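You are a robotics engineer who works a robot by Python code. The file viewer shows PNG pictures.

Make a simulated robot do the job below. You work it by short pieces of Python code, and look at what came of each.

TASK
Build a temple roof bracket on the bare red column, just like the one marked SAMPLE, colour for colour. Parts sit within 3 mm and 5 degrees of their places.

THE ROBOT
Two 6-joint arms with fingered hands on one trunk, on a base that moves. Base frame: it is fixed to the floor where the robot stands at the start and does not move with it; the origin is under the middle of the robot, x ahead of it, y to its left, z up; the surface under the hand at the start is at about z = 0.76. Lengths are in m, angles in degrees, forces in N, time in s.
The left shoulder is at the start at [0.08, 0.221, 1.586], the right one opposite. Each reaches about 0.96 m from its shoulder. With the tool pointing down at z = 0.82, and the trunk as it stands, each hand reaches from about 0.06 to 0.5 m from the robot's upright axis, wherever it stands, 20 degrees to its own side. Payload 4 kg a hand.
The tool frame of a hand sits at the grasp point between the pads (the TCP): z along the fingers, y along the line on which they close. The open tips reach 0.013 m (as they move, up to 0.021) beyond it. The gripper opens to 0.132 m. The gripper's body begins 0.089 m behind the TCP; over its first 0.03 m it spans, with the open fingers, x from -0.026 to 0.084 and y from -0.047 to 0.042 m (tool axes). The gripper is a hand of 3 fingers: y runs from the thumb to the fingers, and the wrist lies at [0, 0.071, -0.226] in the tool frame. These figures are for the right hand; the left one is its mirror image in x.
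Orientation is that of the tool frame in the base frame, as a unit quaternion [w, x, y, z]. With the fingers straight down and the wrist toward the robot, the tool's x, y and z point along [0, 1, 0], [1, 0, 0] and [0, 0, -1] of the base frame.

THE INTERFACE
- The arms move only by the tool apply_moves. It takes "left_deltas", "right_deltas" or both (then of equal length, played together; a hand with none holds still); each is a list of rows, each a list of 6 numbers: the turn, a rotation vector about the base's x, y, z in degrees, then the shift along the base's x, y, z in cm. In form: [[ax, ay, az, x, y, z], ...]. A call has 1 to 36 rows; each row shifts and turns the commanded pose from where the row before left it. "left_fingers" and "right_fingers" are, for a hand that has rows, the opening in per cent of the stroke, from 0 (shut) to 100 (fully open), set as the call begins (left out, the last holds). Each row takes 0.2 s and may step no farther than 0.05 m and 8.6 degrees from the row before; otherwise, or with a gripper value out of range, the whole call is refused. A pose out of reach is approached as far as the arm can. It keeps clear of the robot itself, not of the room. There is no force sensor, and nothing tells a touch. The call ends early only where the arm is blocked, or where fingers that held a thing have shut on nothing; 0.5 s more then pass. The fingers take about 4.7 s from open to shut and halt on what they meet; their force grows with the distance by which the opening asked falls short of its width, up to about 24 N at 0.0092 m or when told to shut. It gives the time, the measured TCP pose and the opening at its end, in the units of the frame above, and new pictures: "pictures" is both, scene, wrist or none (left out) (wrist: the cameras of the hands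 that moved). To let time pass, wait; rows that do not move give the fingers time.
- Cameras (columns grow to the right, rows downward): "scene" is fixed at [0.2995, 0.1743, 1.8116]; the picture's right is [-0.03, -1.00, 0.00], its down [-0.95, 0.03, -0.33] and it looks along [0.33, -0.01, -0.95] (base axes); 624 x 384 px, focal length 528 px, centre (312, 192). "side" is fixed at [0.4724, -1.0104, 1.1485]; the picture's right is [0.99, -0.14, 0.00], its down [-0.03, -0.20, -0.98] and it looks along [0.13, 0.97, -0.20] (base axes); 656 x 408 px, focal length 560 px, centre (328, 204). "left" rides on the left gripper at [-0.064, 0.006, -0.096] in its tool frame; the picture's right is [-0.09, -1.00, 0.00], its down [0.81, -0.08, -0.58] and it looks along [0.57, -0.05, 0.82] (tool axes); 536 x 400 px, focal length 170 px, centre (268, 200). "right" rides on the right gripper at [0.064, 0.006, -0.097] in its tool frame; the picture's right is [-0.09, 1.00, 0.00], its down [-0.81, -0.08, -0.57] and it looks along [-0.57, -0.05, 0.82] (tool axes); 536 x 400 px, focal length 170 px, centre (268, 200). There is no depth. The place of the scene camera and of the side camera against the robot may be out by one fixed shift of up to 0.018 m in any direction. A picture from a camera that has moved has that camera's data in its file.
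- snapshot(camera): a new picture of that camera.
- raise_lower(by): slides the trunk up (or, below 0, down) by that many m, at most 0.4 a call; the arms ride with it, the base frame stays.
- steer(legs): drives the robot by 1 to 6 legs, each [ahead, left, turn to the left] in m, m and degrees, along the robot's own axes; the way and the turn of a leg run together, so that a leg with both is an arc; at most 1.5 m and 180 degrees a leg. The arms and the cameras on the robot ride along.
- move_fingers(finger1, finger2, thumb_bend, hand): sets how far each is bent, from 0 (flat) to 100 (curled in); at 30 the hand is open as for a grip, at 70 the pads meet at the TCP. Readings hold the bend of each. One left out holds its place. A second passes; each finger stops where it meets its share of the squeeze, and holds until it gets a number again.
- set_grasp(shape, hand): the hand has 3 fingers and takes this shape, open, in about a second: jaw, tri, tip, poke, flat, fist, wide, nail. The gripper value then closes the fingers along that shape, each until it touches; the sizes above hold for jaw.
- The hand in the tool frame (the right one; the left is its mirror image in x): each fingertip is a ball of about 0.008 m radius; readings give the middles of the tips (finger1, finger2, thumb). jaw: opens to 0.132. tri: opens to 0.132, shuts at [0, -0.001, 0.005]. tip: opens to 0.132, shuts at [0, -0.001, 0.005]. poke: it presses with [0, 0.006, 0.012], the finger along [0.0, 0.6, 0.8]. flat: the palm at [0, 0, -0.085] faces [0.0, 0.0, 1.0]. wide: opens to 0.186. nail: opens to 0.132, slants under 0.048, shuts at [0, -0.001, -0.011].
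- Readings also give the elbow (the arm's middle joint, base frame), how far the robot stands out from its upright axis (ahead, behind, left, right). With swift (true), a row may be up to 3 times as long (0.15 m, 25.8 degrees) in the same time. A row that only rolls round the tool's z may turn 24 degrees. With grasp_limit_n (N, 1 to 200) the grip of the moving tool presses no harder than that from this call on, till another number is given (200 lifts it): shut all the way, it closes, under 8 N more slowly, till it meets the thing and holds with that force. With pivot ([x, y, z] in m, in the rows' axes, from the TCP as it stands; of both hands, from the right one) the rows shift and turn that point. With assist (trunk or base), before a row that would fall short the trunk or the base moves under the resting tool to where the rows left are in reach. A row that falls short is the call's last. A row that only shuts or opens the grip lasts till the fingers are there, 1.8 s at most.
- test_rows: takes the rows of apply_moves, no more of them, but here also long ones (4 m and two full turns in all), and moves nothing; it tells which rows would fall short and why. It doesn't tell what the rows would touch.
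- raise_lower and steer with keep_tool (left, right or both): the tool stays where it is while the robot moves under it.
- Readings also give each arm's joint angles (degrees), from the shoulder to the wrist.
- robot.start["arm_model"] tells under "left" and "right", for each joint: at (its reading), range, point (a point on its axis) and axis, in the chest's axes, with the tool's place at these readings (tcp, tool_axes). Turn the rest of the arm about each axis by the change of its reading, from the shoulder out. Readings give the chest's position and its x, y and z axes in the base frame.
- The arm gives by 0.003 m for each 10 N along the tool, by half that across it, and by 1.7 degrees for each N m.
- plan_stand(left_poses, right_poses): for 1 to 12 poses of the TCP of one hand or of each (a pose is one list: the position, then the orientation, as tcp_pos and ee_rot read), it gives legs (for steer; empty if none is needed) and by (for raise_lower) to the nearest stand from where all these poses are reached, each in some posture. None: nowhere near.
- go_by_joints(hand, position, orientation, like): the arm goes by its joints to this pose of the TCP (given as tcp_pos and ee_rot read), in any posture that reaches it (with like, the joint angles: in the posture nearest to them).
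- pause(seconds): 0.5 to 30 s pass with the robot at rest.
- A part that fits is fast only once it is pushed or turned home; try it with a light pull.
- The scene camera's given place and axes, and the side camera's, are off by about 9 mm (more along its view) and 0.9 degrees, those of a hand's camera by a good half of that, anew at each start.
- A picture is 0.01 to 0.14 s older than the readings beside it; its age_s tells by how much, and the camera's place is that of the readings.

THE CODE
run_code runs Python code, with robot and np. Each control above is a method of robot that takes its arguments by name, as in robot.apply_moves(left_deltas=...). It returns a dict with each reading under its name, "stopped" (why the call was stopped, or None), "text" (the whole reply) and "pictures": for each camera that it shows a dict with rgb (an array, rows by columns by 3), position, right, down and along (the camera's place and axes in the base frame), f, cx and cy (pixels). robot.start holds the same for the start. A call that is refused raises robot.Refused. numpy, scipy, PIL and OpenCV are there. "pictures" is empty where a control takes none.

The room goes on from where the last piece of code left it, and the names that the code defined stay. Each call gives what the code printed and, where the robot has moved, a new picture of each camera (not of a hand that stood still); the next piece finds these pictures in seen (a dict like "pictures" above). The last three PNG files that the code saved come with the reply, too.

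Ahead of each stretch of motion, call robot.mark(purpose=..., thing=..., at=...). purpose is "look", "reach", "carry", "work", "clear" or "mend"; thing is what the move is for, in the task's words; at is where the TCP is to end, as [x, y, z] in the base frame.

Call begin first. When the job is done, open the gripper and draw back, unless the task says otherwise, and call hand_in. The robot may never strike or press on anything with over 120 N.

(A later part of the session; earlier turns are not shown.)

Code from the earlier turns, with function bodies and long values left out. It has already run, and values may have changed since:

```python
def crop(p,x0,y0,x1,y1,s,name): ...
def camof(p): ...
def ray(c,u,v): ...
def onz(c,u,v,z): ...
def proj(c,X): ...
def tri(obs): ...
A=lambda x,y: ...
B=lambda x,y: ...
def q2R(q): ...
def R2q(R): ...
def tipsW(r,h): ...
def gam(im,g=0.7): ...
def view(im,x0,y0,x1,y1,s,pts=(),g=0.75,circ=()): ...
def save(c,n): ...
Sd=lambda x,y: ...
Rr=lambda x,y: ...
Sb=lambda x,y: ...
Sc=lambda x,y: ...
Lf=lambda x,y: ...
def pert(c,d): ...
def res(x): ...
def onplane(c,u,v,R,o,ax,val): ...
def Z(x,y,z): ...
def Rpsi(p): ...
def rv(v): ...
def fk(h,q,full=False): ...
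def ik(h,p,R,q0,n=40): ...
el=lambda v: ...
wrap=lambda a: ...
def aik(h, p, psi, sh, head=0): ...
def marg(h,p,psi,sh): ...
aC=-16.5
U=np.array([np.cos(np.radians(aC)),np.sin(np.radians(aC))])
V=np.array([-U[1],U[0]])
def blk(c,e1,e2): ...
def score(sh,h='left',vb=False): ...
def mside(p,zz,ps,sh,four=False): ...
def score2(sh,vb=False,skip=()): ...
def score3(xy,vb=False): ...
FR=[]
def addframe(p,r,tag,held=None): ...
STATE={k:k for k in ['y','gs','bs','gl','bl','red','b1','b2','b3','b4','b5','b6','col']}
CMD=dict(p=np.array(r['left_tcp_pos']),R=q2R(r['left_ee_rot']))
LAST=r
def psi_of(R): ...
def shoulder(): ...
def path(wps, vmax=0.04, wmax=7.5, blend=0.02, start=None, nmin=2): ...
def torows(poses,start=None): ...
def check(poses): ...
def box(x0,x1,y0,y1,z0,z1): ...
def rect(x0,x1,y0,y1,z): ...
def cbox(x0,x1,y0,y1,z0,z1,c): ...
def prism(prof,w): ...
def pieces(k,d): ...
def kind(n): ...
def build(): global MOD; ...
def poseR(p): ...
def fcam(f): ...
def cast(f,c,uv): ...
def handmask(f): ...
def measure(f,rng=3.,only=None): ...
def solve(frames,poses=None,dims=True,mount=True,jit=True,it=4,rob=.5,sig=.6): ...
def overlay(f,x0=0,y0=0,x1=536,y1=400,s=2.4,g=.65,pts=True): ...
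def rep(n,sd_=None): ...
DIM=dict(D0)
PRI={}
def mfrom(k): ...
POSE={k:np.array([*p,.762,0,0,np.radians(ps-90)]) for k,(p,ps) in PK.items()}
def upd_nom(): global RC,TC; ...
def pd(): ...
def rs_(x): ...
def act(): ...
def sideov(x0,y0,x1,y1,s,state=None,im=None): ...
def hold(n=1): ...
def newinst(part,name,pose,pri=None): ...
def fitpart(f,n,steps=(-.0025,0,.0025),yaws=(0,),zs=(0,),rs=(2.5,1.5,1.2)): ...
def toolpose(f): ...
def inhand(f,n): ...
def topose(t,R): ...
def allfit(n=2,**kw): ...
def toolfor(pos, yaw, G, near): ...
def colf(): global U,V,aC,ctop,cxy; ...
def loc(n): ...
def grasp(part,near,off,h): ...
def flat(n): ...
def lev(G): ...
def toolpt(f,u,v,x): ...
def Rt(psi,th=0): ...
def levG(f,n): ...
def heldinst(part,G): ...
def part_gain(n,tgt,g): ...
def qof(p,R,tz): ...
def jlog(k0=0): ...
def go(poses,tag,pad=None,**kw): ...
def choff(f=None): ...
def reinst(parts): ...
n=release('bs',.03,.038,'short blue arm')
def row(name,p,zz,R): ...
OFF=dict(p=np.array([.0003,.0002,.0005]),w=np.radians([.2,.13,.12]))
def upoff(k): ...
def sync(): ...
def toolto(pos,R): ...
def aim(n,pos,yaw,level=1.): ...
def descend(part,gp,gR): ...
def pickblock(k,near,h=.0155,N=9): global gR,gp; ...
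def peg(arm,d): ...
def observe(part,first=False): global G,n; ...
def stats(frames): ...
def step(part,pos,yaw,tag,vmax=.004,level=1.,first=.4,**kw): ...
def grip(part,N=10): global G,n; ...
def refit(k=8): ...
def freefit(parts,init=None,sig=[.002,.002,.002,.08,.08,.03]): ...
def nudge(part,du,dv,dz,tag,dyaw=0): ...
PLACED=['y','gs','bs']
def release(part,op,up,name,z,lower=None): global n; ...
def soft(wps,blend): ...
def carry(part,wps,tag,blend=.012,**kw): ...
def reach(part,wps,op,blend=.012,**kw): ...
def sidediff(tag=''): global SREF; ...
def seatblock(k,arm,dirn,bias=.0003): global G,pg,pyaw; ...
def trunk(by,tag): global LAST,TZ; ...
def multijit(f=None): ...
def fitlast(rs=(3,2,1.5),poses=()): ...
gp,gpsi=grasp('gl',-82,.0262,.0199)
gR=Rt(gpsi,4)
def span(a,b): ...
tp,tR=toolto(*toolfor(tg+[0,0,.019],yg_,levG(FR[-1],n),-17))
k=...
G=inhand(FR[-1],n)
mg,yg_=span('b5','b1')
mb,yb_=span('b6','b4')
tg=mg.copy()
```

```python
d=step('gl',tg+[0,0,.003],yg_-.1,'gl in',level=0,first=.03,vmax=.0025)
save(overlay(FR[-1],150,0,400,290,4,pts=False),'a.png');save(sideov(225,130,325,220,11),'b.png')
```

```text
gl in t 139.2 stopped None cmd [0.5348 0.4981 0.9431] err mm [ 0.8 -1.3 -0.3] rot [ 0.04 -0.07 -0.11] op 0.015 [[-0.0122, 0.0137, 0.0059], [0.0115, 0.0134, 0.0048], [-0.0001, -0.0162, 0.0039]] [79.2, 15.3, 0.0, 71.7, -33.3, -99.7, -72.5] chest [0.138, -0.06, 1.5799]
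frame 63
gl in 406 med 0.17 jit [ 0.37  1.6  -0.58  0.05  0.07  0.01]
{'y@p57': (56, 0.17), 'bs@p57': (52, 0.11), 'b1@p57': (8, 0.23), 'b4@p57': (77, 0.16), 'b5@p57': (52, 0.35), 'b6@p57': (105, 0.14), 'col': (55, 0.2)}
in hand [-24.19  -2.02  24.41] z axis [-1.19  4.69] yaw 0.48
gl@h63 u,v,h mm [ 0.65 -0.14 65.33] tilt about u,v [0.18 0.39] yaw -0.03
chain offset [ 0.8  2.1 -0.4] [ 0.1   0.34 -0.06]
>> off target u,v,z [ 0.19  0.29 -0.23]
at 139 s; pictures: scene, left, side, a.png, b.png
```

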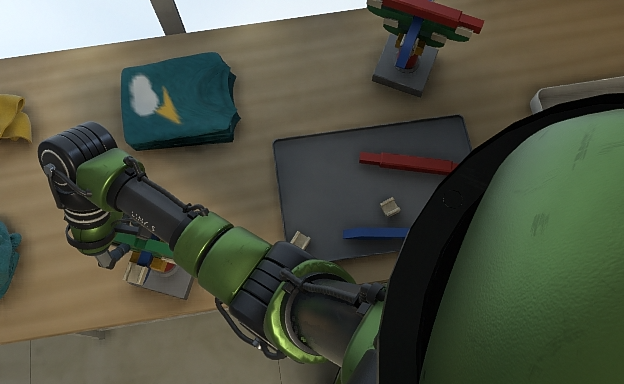

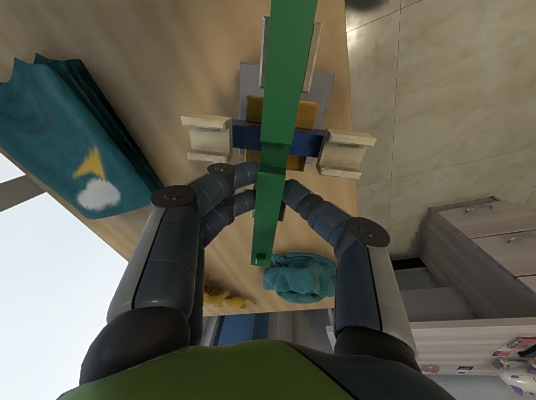

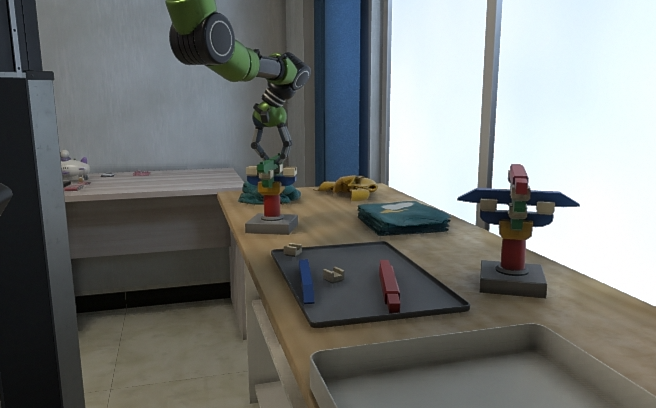

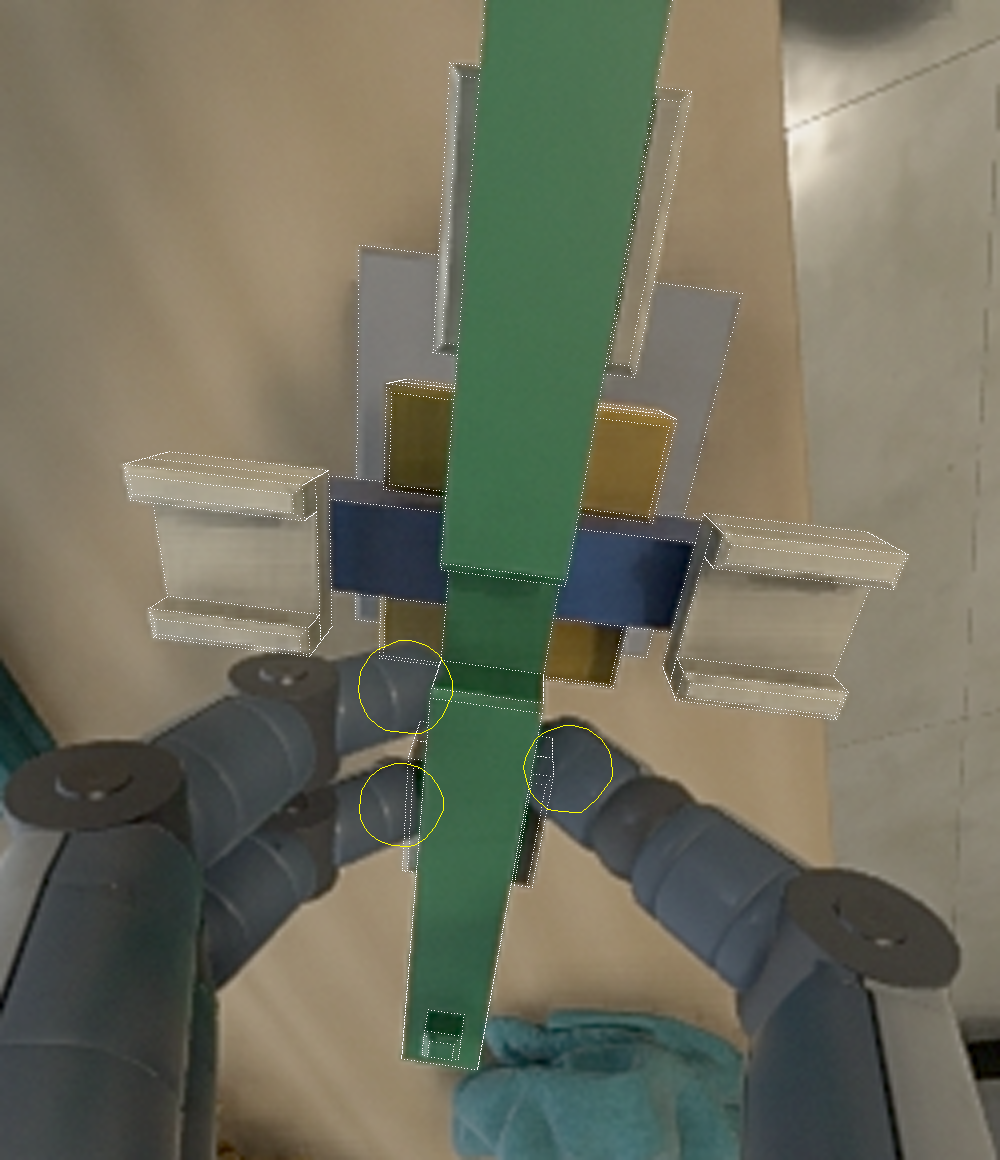

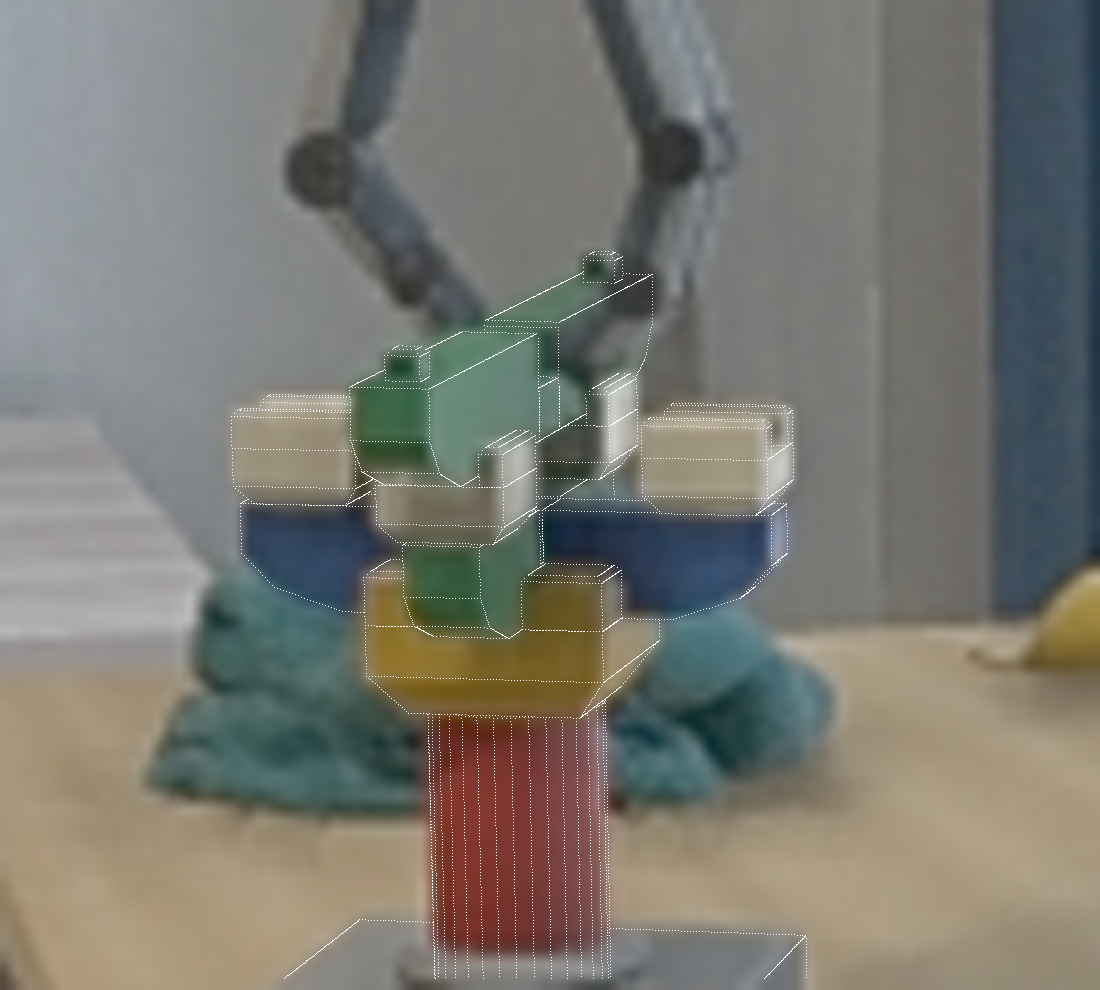

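```python
release('gl',.027,.04,'long green arm',tg[2],lower=np.r_[-.0002*V-.0001*U,-.002])
save(overlay(FR[-1],150,0,400,290,4,pts=False),'a.png');save(sideov(225,130,325,220,11),'b.png')
OFF['p'][:]=[.0003,.0012,.0005];OFF['w'][:]=np.radians([.12,.15,.05])
gp,gpsi=grasp('bl',-182,.033,.0199);gR=Rt(gpsi,4);sync()
wps=[((.585,.40,.98),Rt(-48,4)),((.62,.19,.90),Rt(-118,4)),(gp+[.003,.015,.05],gR),(gp+[0,0,.026],gR)]
check(soft(wps,.015)+[(gp,gR)])
```

```text
seat t 140.1 stopped None cmd [0.5349 0.4981 0.9408] err mm [ 0.6 -0.3  0.1] rot [-0.1  -0.16  0.08] op 0.015 [[-0.0122, 0.0137, 0.0059], [0.0115, 0.0134, 0.0048], [-0.0001, -0.0162, 0.0039]] [79.2, 15.4, 0.0, 71.2, -33.3, -99.4, -72.4] chest [0.138, -0.06, 1.5799]
open t 141.4 stopped None cmd [0.5349 0.4981 0.9408] err mm [ 0.6 -0.5  0.3] rot [-0.1  -0.16  0.08] op 0.0272 [[-0.0116, 0.0205, 0.0064], [0.0122, 0.0208, 0.0047], [0.0001, -0.0218, 0.004]] [79.2, 15.4, 0.0, 71.3, -33.3, -99.4, -72.4] chest [0.138, -0.0601, 1.5799]
above gl t 142.7 stopped None cmd [0.5349 0.4981 0.9808] err mm [ 0.1  2.1 -0.8] rot [ 0.09 -0.02  0.09] op 0.0273 [[-0.0116, 0.0205, 0.0064], [0.0122, 0.0208, 0.0047], [0.0001, -0.0218, 0.004]] [79.3, 14.7, 0.0, 78.8, -34.1, -105.0, -76.3] chest [0.1379, -0.0601, 1.5799]
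frame 64
above gl 461 med 0.17 jit [-0.48  0.23 -0.06  0.03  0.03  0.02]
y@p64 u,v,h mm [-0.09 -0.28  0.44] tilt about u,v [-0.06 -0.02] yaw 0.25
gs@p64 u,v,h mm [ 0.18 -0.34 22.93] tilt about u,v [ 0.01 -0.01] yaw 0.3
bs@p64 u,v,h mm [ 0.37 -0.32 22.63] tilt about u,v [ 0.   -0.01] yaw 0.6
b1@p64 u,v,h mm [ 0.18 49.69 48.62] tilt about u,v [ 0.01 -0.01] yaw 0.35
b5@p64 u,v,h mm [  0.26 -50.92  48.82] tilt about u,v [ 0.01 -0.01] yaw 0.22
b6@p64 u,v,h mm [-49.34  -1.35  48.85] tilt about u,v [-0.02 -0.02] yaw 0.65
b4@p64 u,v,h mm [50.93  0.14 48.61] tilt about u,v [0.01 0.01] yaw 0.48
gl@p64 u,v,h mm [ 0.36 -0.03 62.36] tilt about u,v [-0.01 -0.07] yaw 0.05
[0.5405 0.4856 0.9814] -20.3 (np.float64(0.596), array([  78.,   13.,    0.,   81.,  -35., -105.,  -78.]))
[0.5513 0.4649 0.9811] -27.0 (np.float64(0.584), array([  75.,   11.,    0.,   84.,  -35., -103.,  -81.]))
[0.5633 0.4418 0.9807] -34.5 (np.float64(0.572), array([  71.,    8.,    0.,   87.,  -36., -101.,  -85.]))
[0.5752 0.4188 0.9803] -41.9 (np.float64(0.561), array([ 68.,   6.,   0.,  90., -36., -99., -88.]))
[0.5854 0.3959 0.9782] -49.4 (np.float64(0.551), array([ 64.,   4.,   0.,  92., -36., -97., -92.]))
[0.5894 0.3735 0.9699] -56.8 (np.float64(0.545), array([ 61.,   1.,   0.,  94., -36., -93., -95.]))
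[0.5931 0.3511 0.9614] -64.3 (np.float64(0.539), array([ 58.,  -2.,   0.,  95., -36., -90., -98.]))
[0.5969 0.3288 0.9529] -71.7 (np.float64(0.535), array([  55.,   -4.,    0.,   96.,  -35.,  -86., -100.]))
[0.6006 0.3064 0.9444] -79.2 (np.float64(0.532), array([  52.,   -6.,    0.,   97.,  -35.,  -83., -103.]))
[0.6043 0.2841 0.9358] -86.6 (np.float64(0.531), array([  48.,   -8.,    0.,   97.,  -35.,  -79., -105.]))
[0.608  0.2617 0.9273] -94.1 (np.float64(0.531), array([  45.,   -9.,    0.,   97.,  -34.,  -76., -108.]))
[0.6118 0.2394 0.9188] -101.5 (np.float64(0.532), array([  41.,  -10.,    0.,   97.,  -33.,  -72., -110.]))
[0.6155 0.217  0.9103] -109.0 (np.float64(0.535), array([  38.,  -11.,    0.,   96.,  -33.,  -69., -113.]))
[0.619  0.1947 0.9018] -116.4 (np.float64(0.538), array([  34.,  -12.,    0.,   96.,  -32.,  -65., -116.]))
[0.6156 0.1727 0.8943] -123.9 (np.float64(0.538), array([  31.,  -13.,    0.,   96.,  -31.,  -62., -119.]))
[0.61   0.1508 0.887 ] -131.3 (np.float64(0.538), array([  27.,  -15.,    0.,   96.,  -30.,  -59., -122.]))
[0.6044 0.1288 0.8797] -138.8 (np.float64(0.539), array([  24.,  -16.,    0.,   95.,  -29.,  -56., -125.]))
[0.5989 0.1069 0.8724] -146.2 (np.float64(0.541), array([  20.,  -17.,    0.,   95.,  -28.,  -52., -128.]))
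[0.5933 0.085  0.8652] -153.7 (np.float64(0.545), array([  16.,  -18.,    0.,   94.,  -27.,  -50., -131.]))
[0.5877 0.063  0.8579] -161.1 (np.float64(0.549), array([  12.,  -18.,    0.,   93.,  -26.,  -47., -134.]))
[0.5821 0.0411 0.8506] -168.6 (np.float64(0.554), array([   8.,  -18.,    0.,   92.,  -24.,  -44., -138.]))
[0.5766 0.0192 0.8434] -176.0 (np.float64(0.56), array([   4.,  -18.,    0.,   90.,  -23.,  -42., -141.]))
[ 0.5715 -0.0013  0.8345] 178.1 (np.float64(0.569), array([   0.,  -17.,    0.,   88.,  -22.,  -40., -143.]))
[ 0.5687 -0.0151  0.823 ] 177.4 (np.float64(0.581), array([  -3.,  -16.,    0.,   85.,  -24.,  -39., -139.]))
[ 0.5687 -0.0151  0.8165] 177.4 (np.float64(0.587), array([  -3.,  -15.,    0.,   83.,  -25.,  -38., -138.]))
[ 0.5687 -0.0151  0.814 ] 177.4 (np.float64(0.589), array([  -3.,  -15.,    0.,   83.,  -25.,  -37., -138.]))
[ 0.5687 -0.0151  0.813 ] 177.4 (np.float64(0.59), array([  -3.,  -15.,    0.,   82.,  -25.,  -37., -138.]))
[ 0.5687 -0.0151  0.787 ] 177.4 (np.float64(0.614), array([  -3.,  -13.,    0.,   75.,  -28.,  -33., -134.]))
every row is in reach
left fingertips at the last pose, as now bent (base frame): [[0.548, -0.001, 0.782], [0.547, -0.025, 0.783], [0.591, -0.015, 0.781]]
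at 143 s; pictures: scene, left, side, a.png, b.png
```

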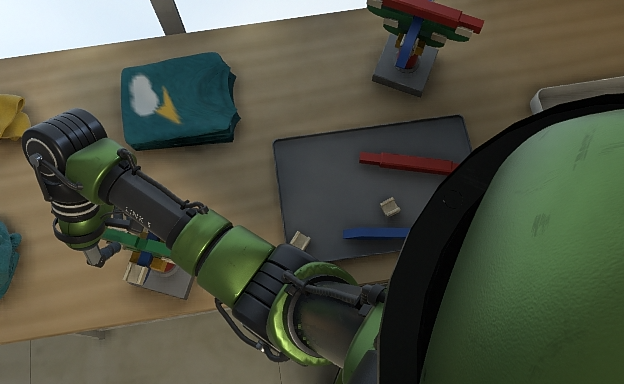

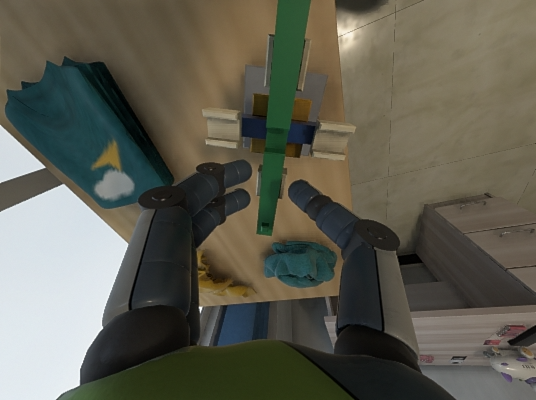

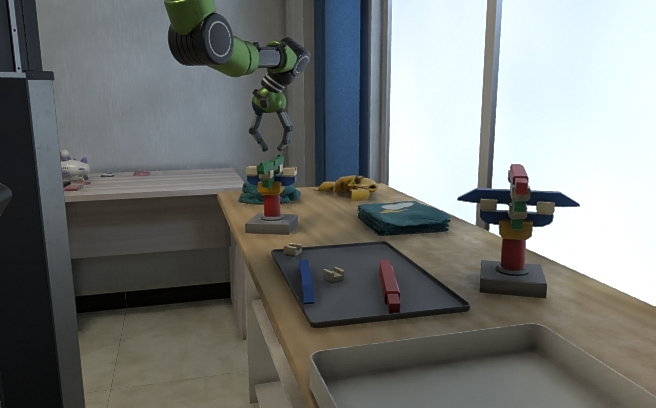

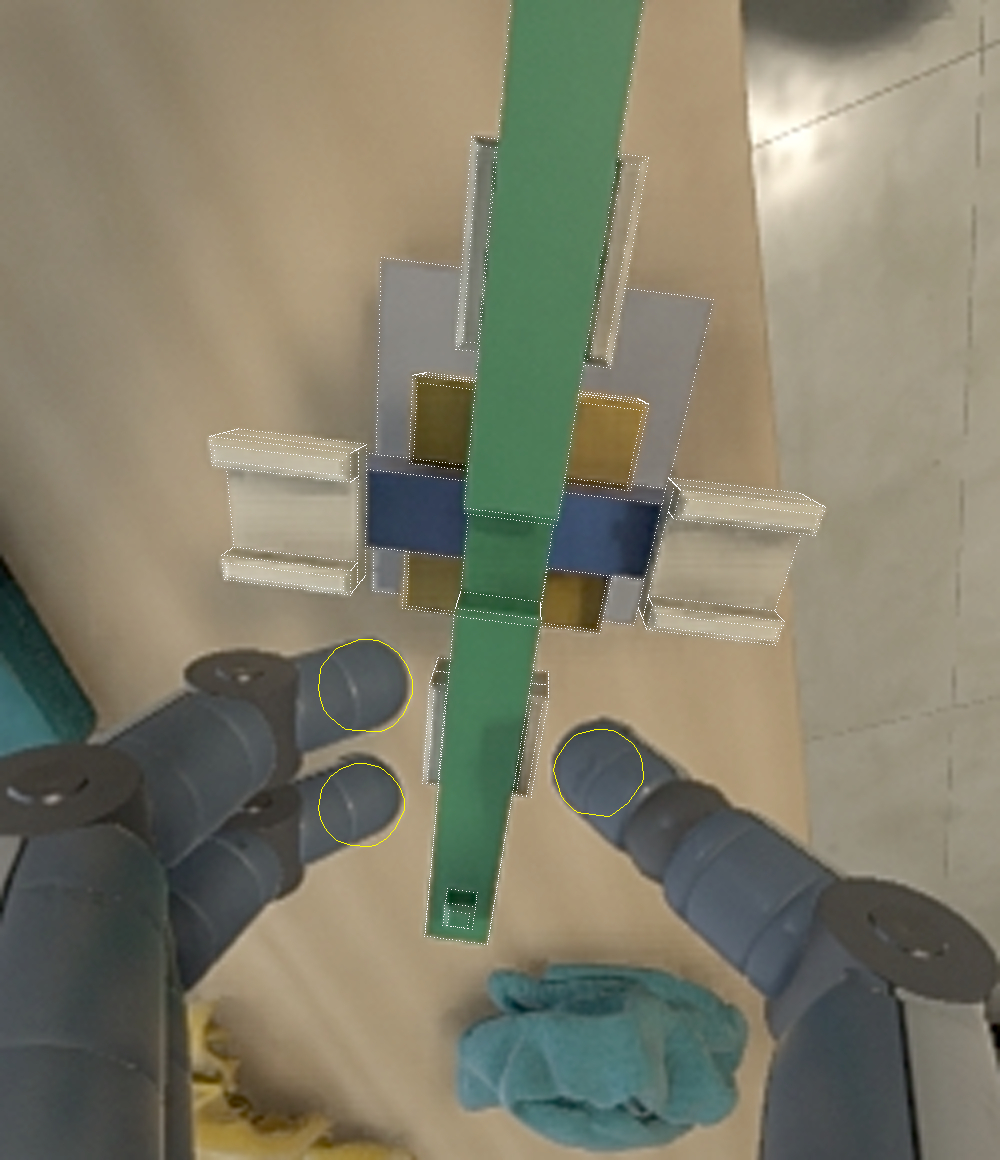

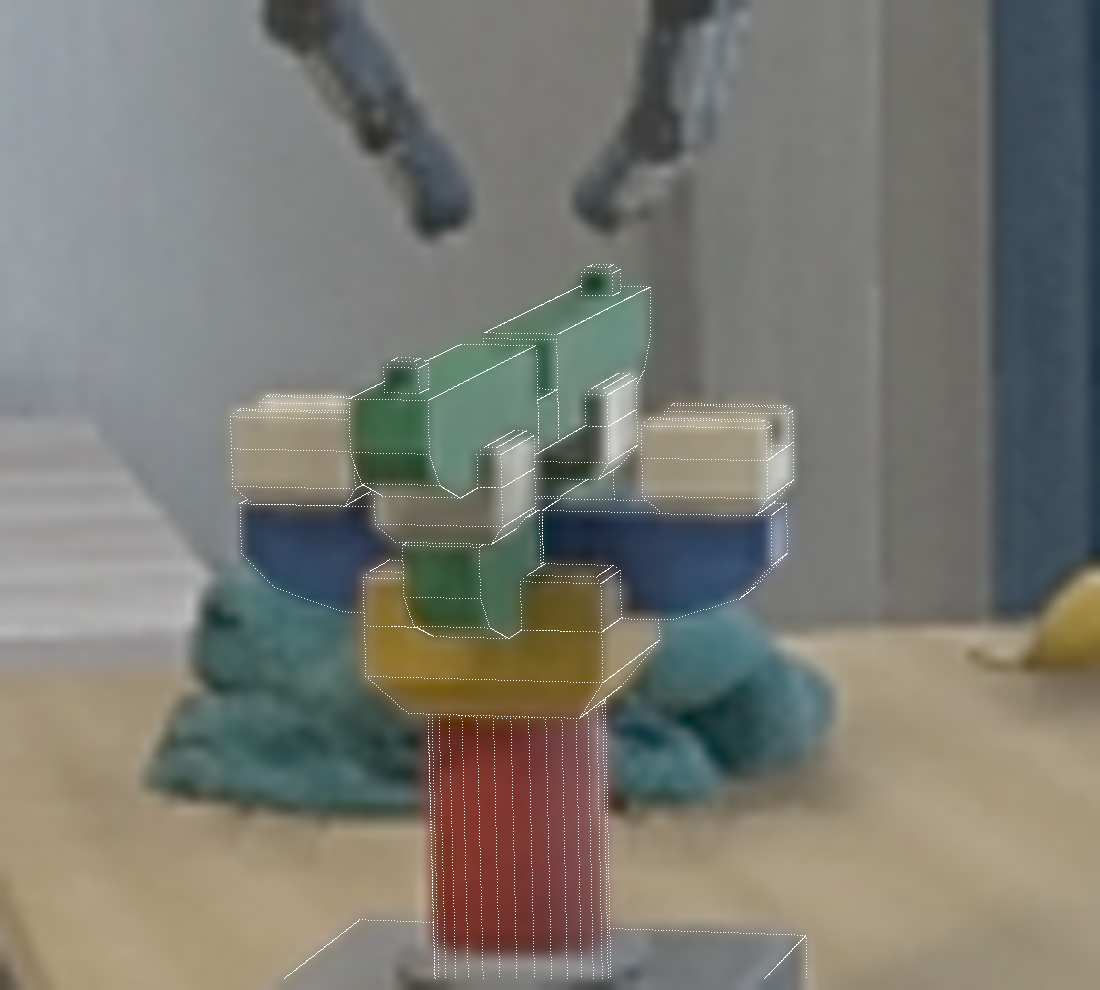

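```python
robot.mark(purpose="reach",thing="long blue arm",at=[float(v) for v in gp])
reach('bl',wps,None,blend=.015)
gp,gpsi=grasp('bl',-182,.033,.0199);gR=Rt(gpsi,4);descend('bl',gp,gR)
save(overlay(FR[-1],150,0,400,290,4,pts=False),'a.png')
```

```text
hover bl t 148.4 stopped None cmd [ 0.5687 -0.0151  0.813 ] err mm [-1.1  1.6 -0.5] rot [ 0.16  0.29 -0.1 ] op 0.0274 [[-0.0116, 0.0205, 0.0064], [0.0122, 0.0208, 0.0047], [0.0001, -0.0218, 0.004]] [-3.1, -15.1, 0.0, 82.7, -25.3, -37.3, -137.7] chest [0.1359, -0.062, 1.5806]
frame 65
hover bl 533 med 0.09 jit [-0.64 -0.12  0.83 -0.02 -0.07  0.05]
hover bl 532 med 0.1 jit [-0.62 -0.14  0.87 -0.03 -0.07  0.05]
bl       [570.17  17.76 762.58] [ 0.   -0.   87.43] ('sd', array([0.12, 0.59, 0.01, 0.01, 0.01, 0.08]))
chain offset [-1.5  1.9  0.7] [-0.03  0.04 -0.12]
at bl t 149.7 stopped None cmd [ 0.5687 -0.0152  0.787 ] err mm [-0.6  0.  -0.8] rot [ 0.07 -0.27  0.21] op 0.0274 [[-0.0116, 0.0205, 0.0064], [0.0122, 0.0208, 0.0047], [0.0001, -0.0218, 0.004]] [-3.4, -12.9, 0.0, 75.5, -29.3, -32.7, -132.9] chest [0.1361, -0.0621, 1.5806]
frame 66
at bl 632 med 0.09 jit [-1.55 -0.57 -0.02  0.03 -0.08  0.04]
in hand [-32.54  -2.62  23.26] z axis [-0.1   3.73] yaw -0.11
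off [-1.1398  0.4694 -1.0736]
chain offset [-1.8  2.  -0.5] [ 0.13 -0.17 -0.15]
at 150 s; pictures: scene, left, side, a.png
```

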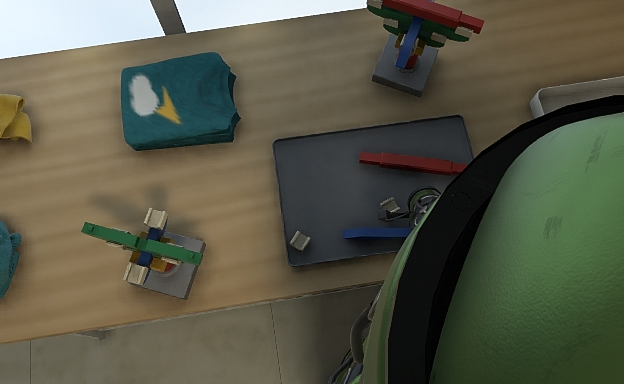

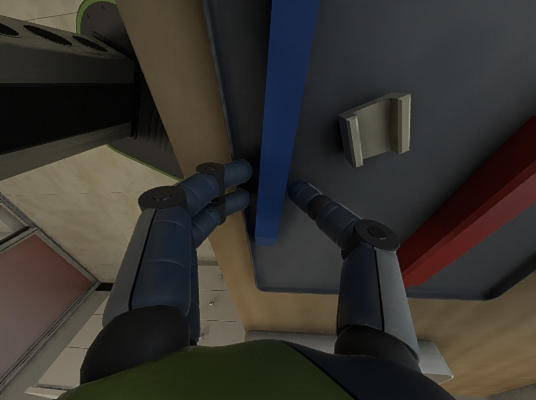

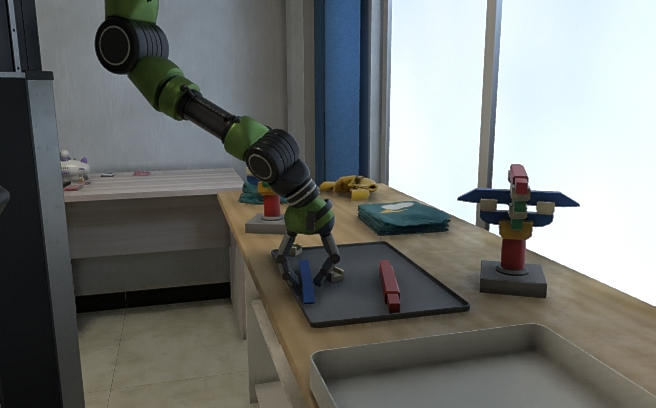

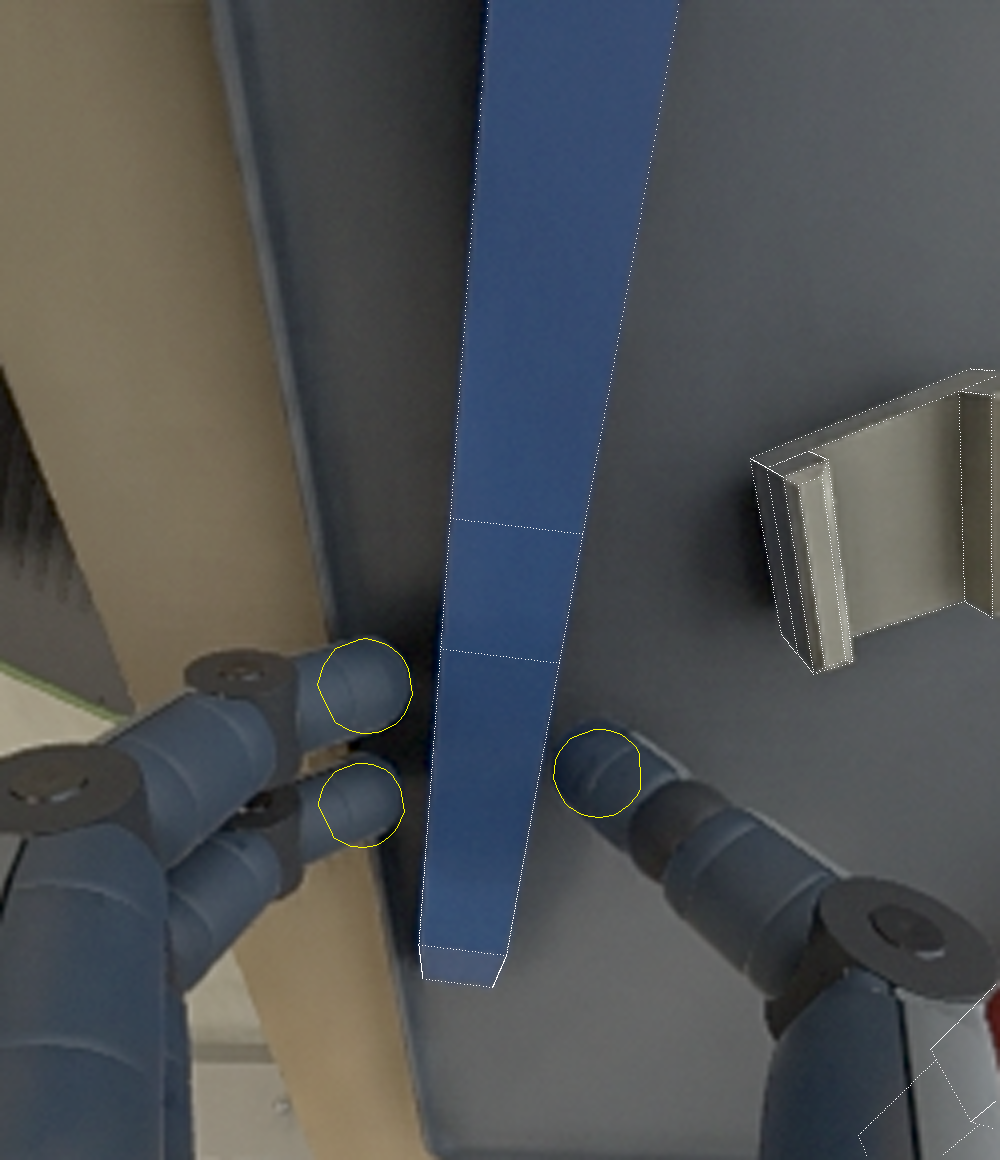

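```python
names=['grip','carry','step','release','span','peg','toolto','toolfor','levG','inhand','seatblock','nudge','reach','descend','pickblock','grasp','path','soft','go','check','sync','trunk','Rt','fitlast','allfit','loc','freefit','observe','multijit','sideov','overlay','colf','toolpose']
save(overlay(FR[-1],0,0,536,400,2,pts=False),'a.png')
```

```text
at 150 s; pictures: a.png
```

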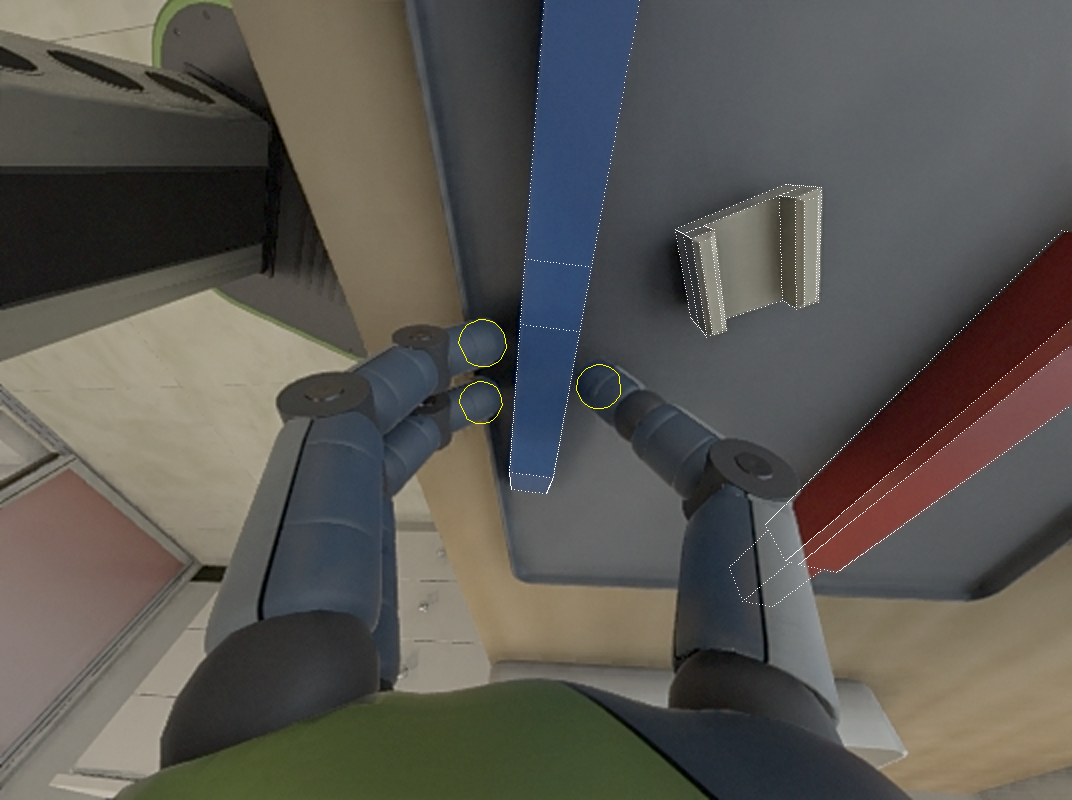

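```python
grip('bl',13)
print(LAST['left_opening'],LAST['left_joint angles'])
save(overlay(FR[-1],150,0,450,280,3.2,pts=False),'a.png')
```

```text
grip bl t 151.1 stopped None cmd [ 0.568  -0.0149  0.7863] err mm [ 0.1 -0.1 -0.4] rot [ 0.02 -0.11  0.12] op 0.0165 [[-0.0119, 0.014, 0.0047], [0.0124, 0.0147, 0.0047], [0.0003, -0.016, 0.0031]] [-3.4, -12.9, 0.0, 75.5, -29.3, -32.7, -132.9] chest [0.1361, -0.062, 1.5806]
frame 67
grip bl 430 med 0.1 jit [-1.57 -0.55 -0.15  0.03 -0.11 -0.01]
bl@g67   [569.1   16.93 762.85] [-0.04 -0.04 86.88] 
in hand [-31.48  -1.72  22.95] z axis [-0.16  3.82] yaw 0.45
0.0165 [-3.4, -12.9, 0.0, 75.5, -29.3, -32.7, -132.9]
at 151 s; pictures: scene, left, side, a.png
```

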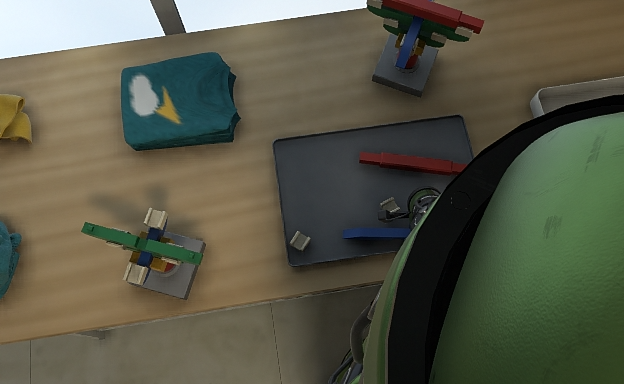

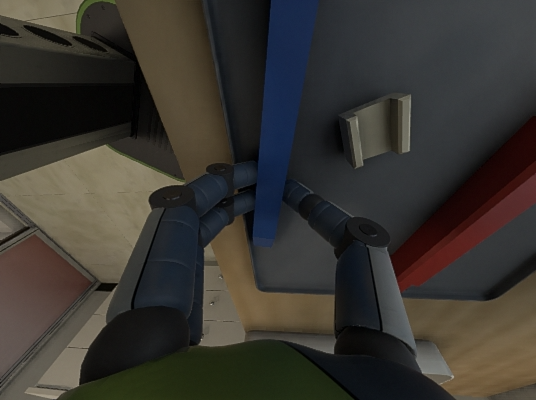

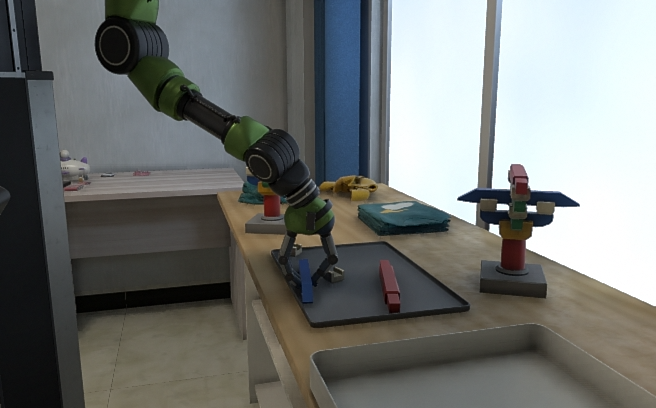

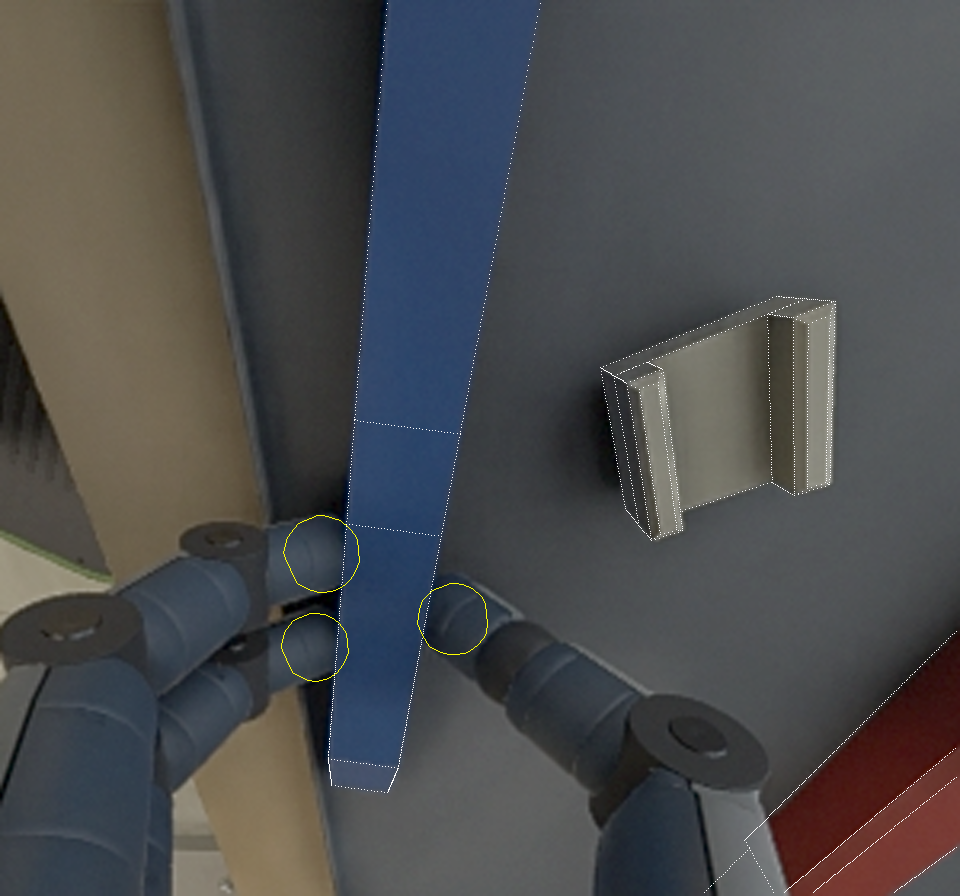

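```python
colf()
sp,syaw=span('b6','b4');pgl=POSE[STATE['gl']]
ax=np.array([np.cos(np.radians(syaw)),np.sin(np.radians(syaw))])
tpos=sp.copy();tpos[:2]+=ax*((pgl[:2]-sp[:2])@ax);tyaw=syaw
print(tpos,tyaw,aC,np.degrees(pgl[5]),(tpos[:2]-cxy)@U*1e3,(tpos[:2]-cxy)@V*1e3)
for k in ('b6','b4','gl'): loc(STATE[k])
OFFs={k:v.copy() for k,v in OFF.items()}
sync();p0,R0=CMD['p'].copy(),CMD['R'].copy()
tp,tR=toolfor(tpos+[0,0,.038],tyaw,levG(FR[-1],n),-107)
print(tp,psi_of(tR),p0,psi_of(R0))
wps=[(p0+[0,0,.035],R0),((0.605,0.07,0.885),Rt(-170,4)),((0.62,0.27,0.98),Rt(-135,4)),(tp+[0.0,0,.012],tR),(tp,tR)]
ps=soft(wps[:-2]+[(tp,tR)],.02)
for p,R in ps:
    c=p+R@G[0];a=(R@G[1])[:,0]
    print(np.round(p,3),round(psi_of(R)),np.round(c+a*.108,3),np.round(c-a*.108,3))
print(robot.test_rows(left_deltas=torows(ps))['text'])
```

```text
[0.5275 0.4744 0.9159] -16.243660096091656 -17.091182392094726 72.96102924856615 0.36640091151413806 -0.6112580845381166
b6@p64 u,v,h mm [-49.34  -1.35  48.85] tilt about u,v [-0.02 -0.02] yaw 0.65
b4@p64 u,v,h mm [50.93  0.14 48.61] tilt about u,v [0.01 0.01] yaw 0.48
gl@p64 u,v,h mm [ 0.36 -0.03 62.36] tilt about u,v [0. 0.] yaw 0.05
[0.5578 0.4656 0.9769] -105.7939783920088 [ 0.568  -0.0149  0.7863] 177.36982499815986
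[ 0.568 -0.015  0.806] 177 [0.575 0.125 0.782] [ 0.564 -0.091  0.783]
[ 0.574 -0.     0.832] 180 [0.576 0.139 0.809] [ 0.573 -0.077  0.809]
[0.587 0.029 0.854] -176 [0.579 0.168 0.831] [ 0.592 -0.047  0.832]
[0.6   0.058 0.876] -172 [0.581 0.197 0.853] [ 0.61  -0.017  0.853]
[0.607 0.091 0.895] -166 [0.574 0.227 0.872] [0.624 0.017 0.872]
[0.609 0.126 0.912] -160 [0.563 0.258 0.888] [0.634 0.054 0.889]
[0.612 0.161 0.928] -154 [0.552 0.287 0.905] [0.645 0.092 0.906]
[0.614 0.196 0.945] -148 [0.541 0.315 0.922] [0.654 0.131 0.922]
[0.617 0.231 0.962] -142 [0.532 0.341 0.938] [0.664 0.171 0.939]
[0.618 0.266 0.977] -136 [0.522 0.367 0.953] [0.671 0.211 0.954]
[0.61  0.303 0.981] -130 [0.503 0.393 0.958] [0.668 0.253 0.958]
[0.598 0.34  0.982] -125 [0.483 0.42  0.959] [0.66  0.296 0.96 ]
[0.586 0.377 0.984] -119 [0.465 0.445 0.961] [0.653 0.339 0.961]
[0.574 0.414 0.985] -114 [0.447 0.47  0.962] [0.644 0.383 0.962]
[0.564 0.447 0.986] -109 [0.432 0.492 0.963] [0.636 0.422 0.963]
[0.558 0.466 0.987] -106 [0.424 0.505 0.964] [0.631 0.444 0.964]
[0.558 0.466 0.98 ] -106 [0.424 0.505 0.957] [0.631 0.444 0.958]
[0.558 0.466 0.978] -106 [0.424 0.505 0.955] [0.631 0.444 0.955]
[0.558 0.466 0.977] -106 [0.424 0.505 0.954] [0.631 0.444 0.954]
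every row is in reach
left fingertips at the last pose, as now bent (base frame): [[0.544, 0.456, 0.973], [0.567, 0.448, 0.973], [0.564, 0.481, 0.973]]
at 151 s; pictures: scene, side
```

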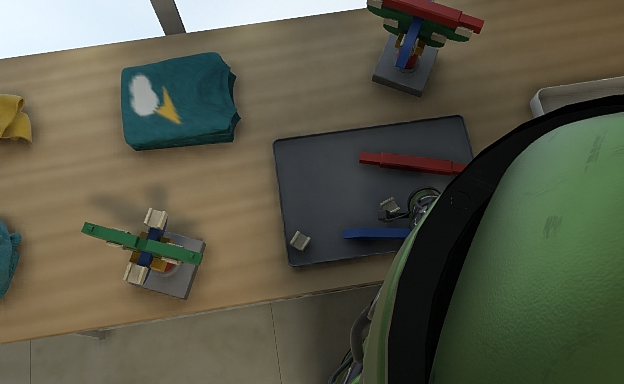

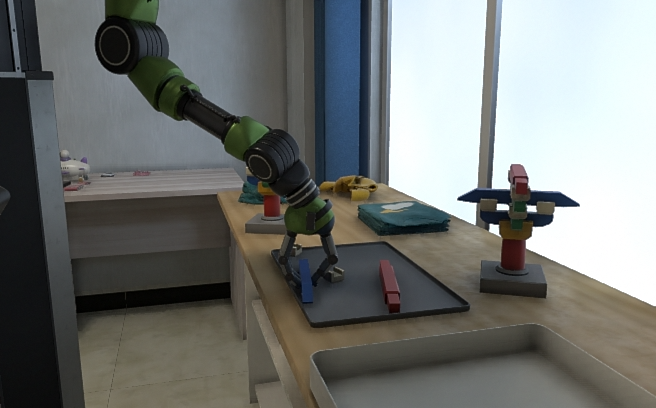

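```python
OFF['p']=np.array([0.0003,0.002,0.0003]);OFF['w']=np.radians([.2,.2,.1]);sync();p0,R0=CMD['p'].copy(),CMD['R'].copy()
tp,tR=toolfor(tpos+[0,0,.040],tyaw,levG(FR[-1],n),-107)
wps=[(p0+[0,0,.035],R0),((0.605,0.06,0.895),Rt(-171,4)),((0.62,0.25,1.0),Rt(-137,4)),(tp+[0.003,-0.012,.018],tR),(tp,tR)]
robot.mark(purpose="carry",thing="long blue arm",at=[float(v) for v in tp-[0,0,.04]])
carry('bl',wps,'hover bl',blend=.018)
print(LAST['left_opening'],LAST['left_joint angles'])
save(overlay(FR[-1],120,0,420,280,3.2,pts=False),'a.png')
save(sideov(205,110,345,220,8),'b.png')
```

```text
hover bl t 155.3 stopped None cmd [0.5578 0.4656 0.9789] err mm [-1.5  1.  -0.9] rot [ 0.29  0.   -0.3 ] op 0.0159 [[-0.0119, 0.014, 0.0047], [0.012, 0.014, 0.0052], [0.0003, -0.016, 0.0031]] [78.1, 0.9, 0.0, 95.7, -14.3, -62.9, -155.8] chest [0.1366, -0.0599, 1.5818]
frame 68
hover bl 461 med 0.21 jit [ 0.22  0.04 -0.06  0.05 -0.09  0.06]
{'y@p64': (18, 0.41), 'gs@p64': (12, 0.13), 'gl@p64': (220, 0.16), 'b1@p64': (30, 0.29), 'b5@p64': (28, 0.33), 'b6@p64': (14, 0.95), 'col': (40, 0.27)}
in hand [-31.76  -1.86  23.27] z axis [-0.71  4.28] yaw 0.36
bl@h68 u,v,h mm [ -1.61   1.19 101.46] tilt about u,v [ 0.75 -0.5 ] yaw 0.63
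chain offset [-0.9  3.8 -0.5] [ 0.1   0.25 -0.25]
0.0159 [78.1, 0.9, 0.0, 95.7, -14.3, -62.9, -155.8]
at 155 s; pictures: scene, left, side, a.png, b.png
```

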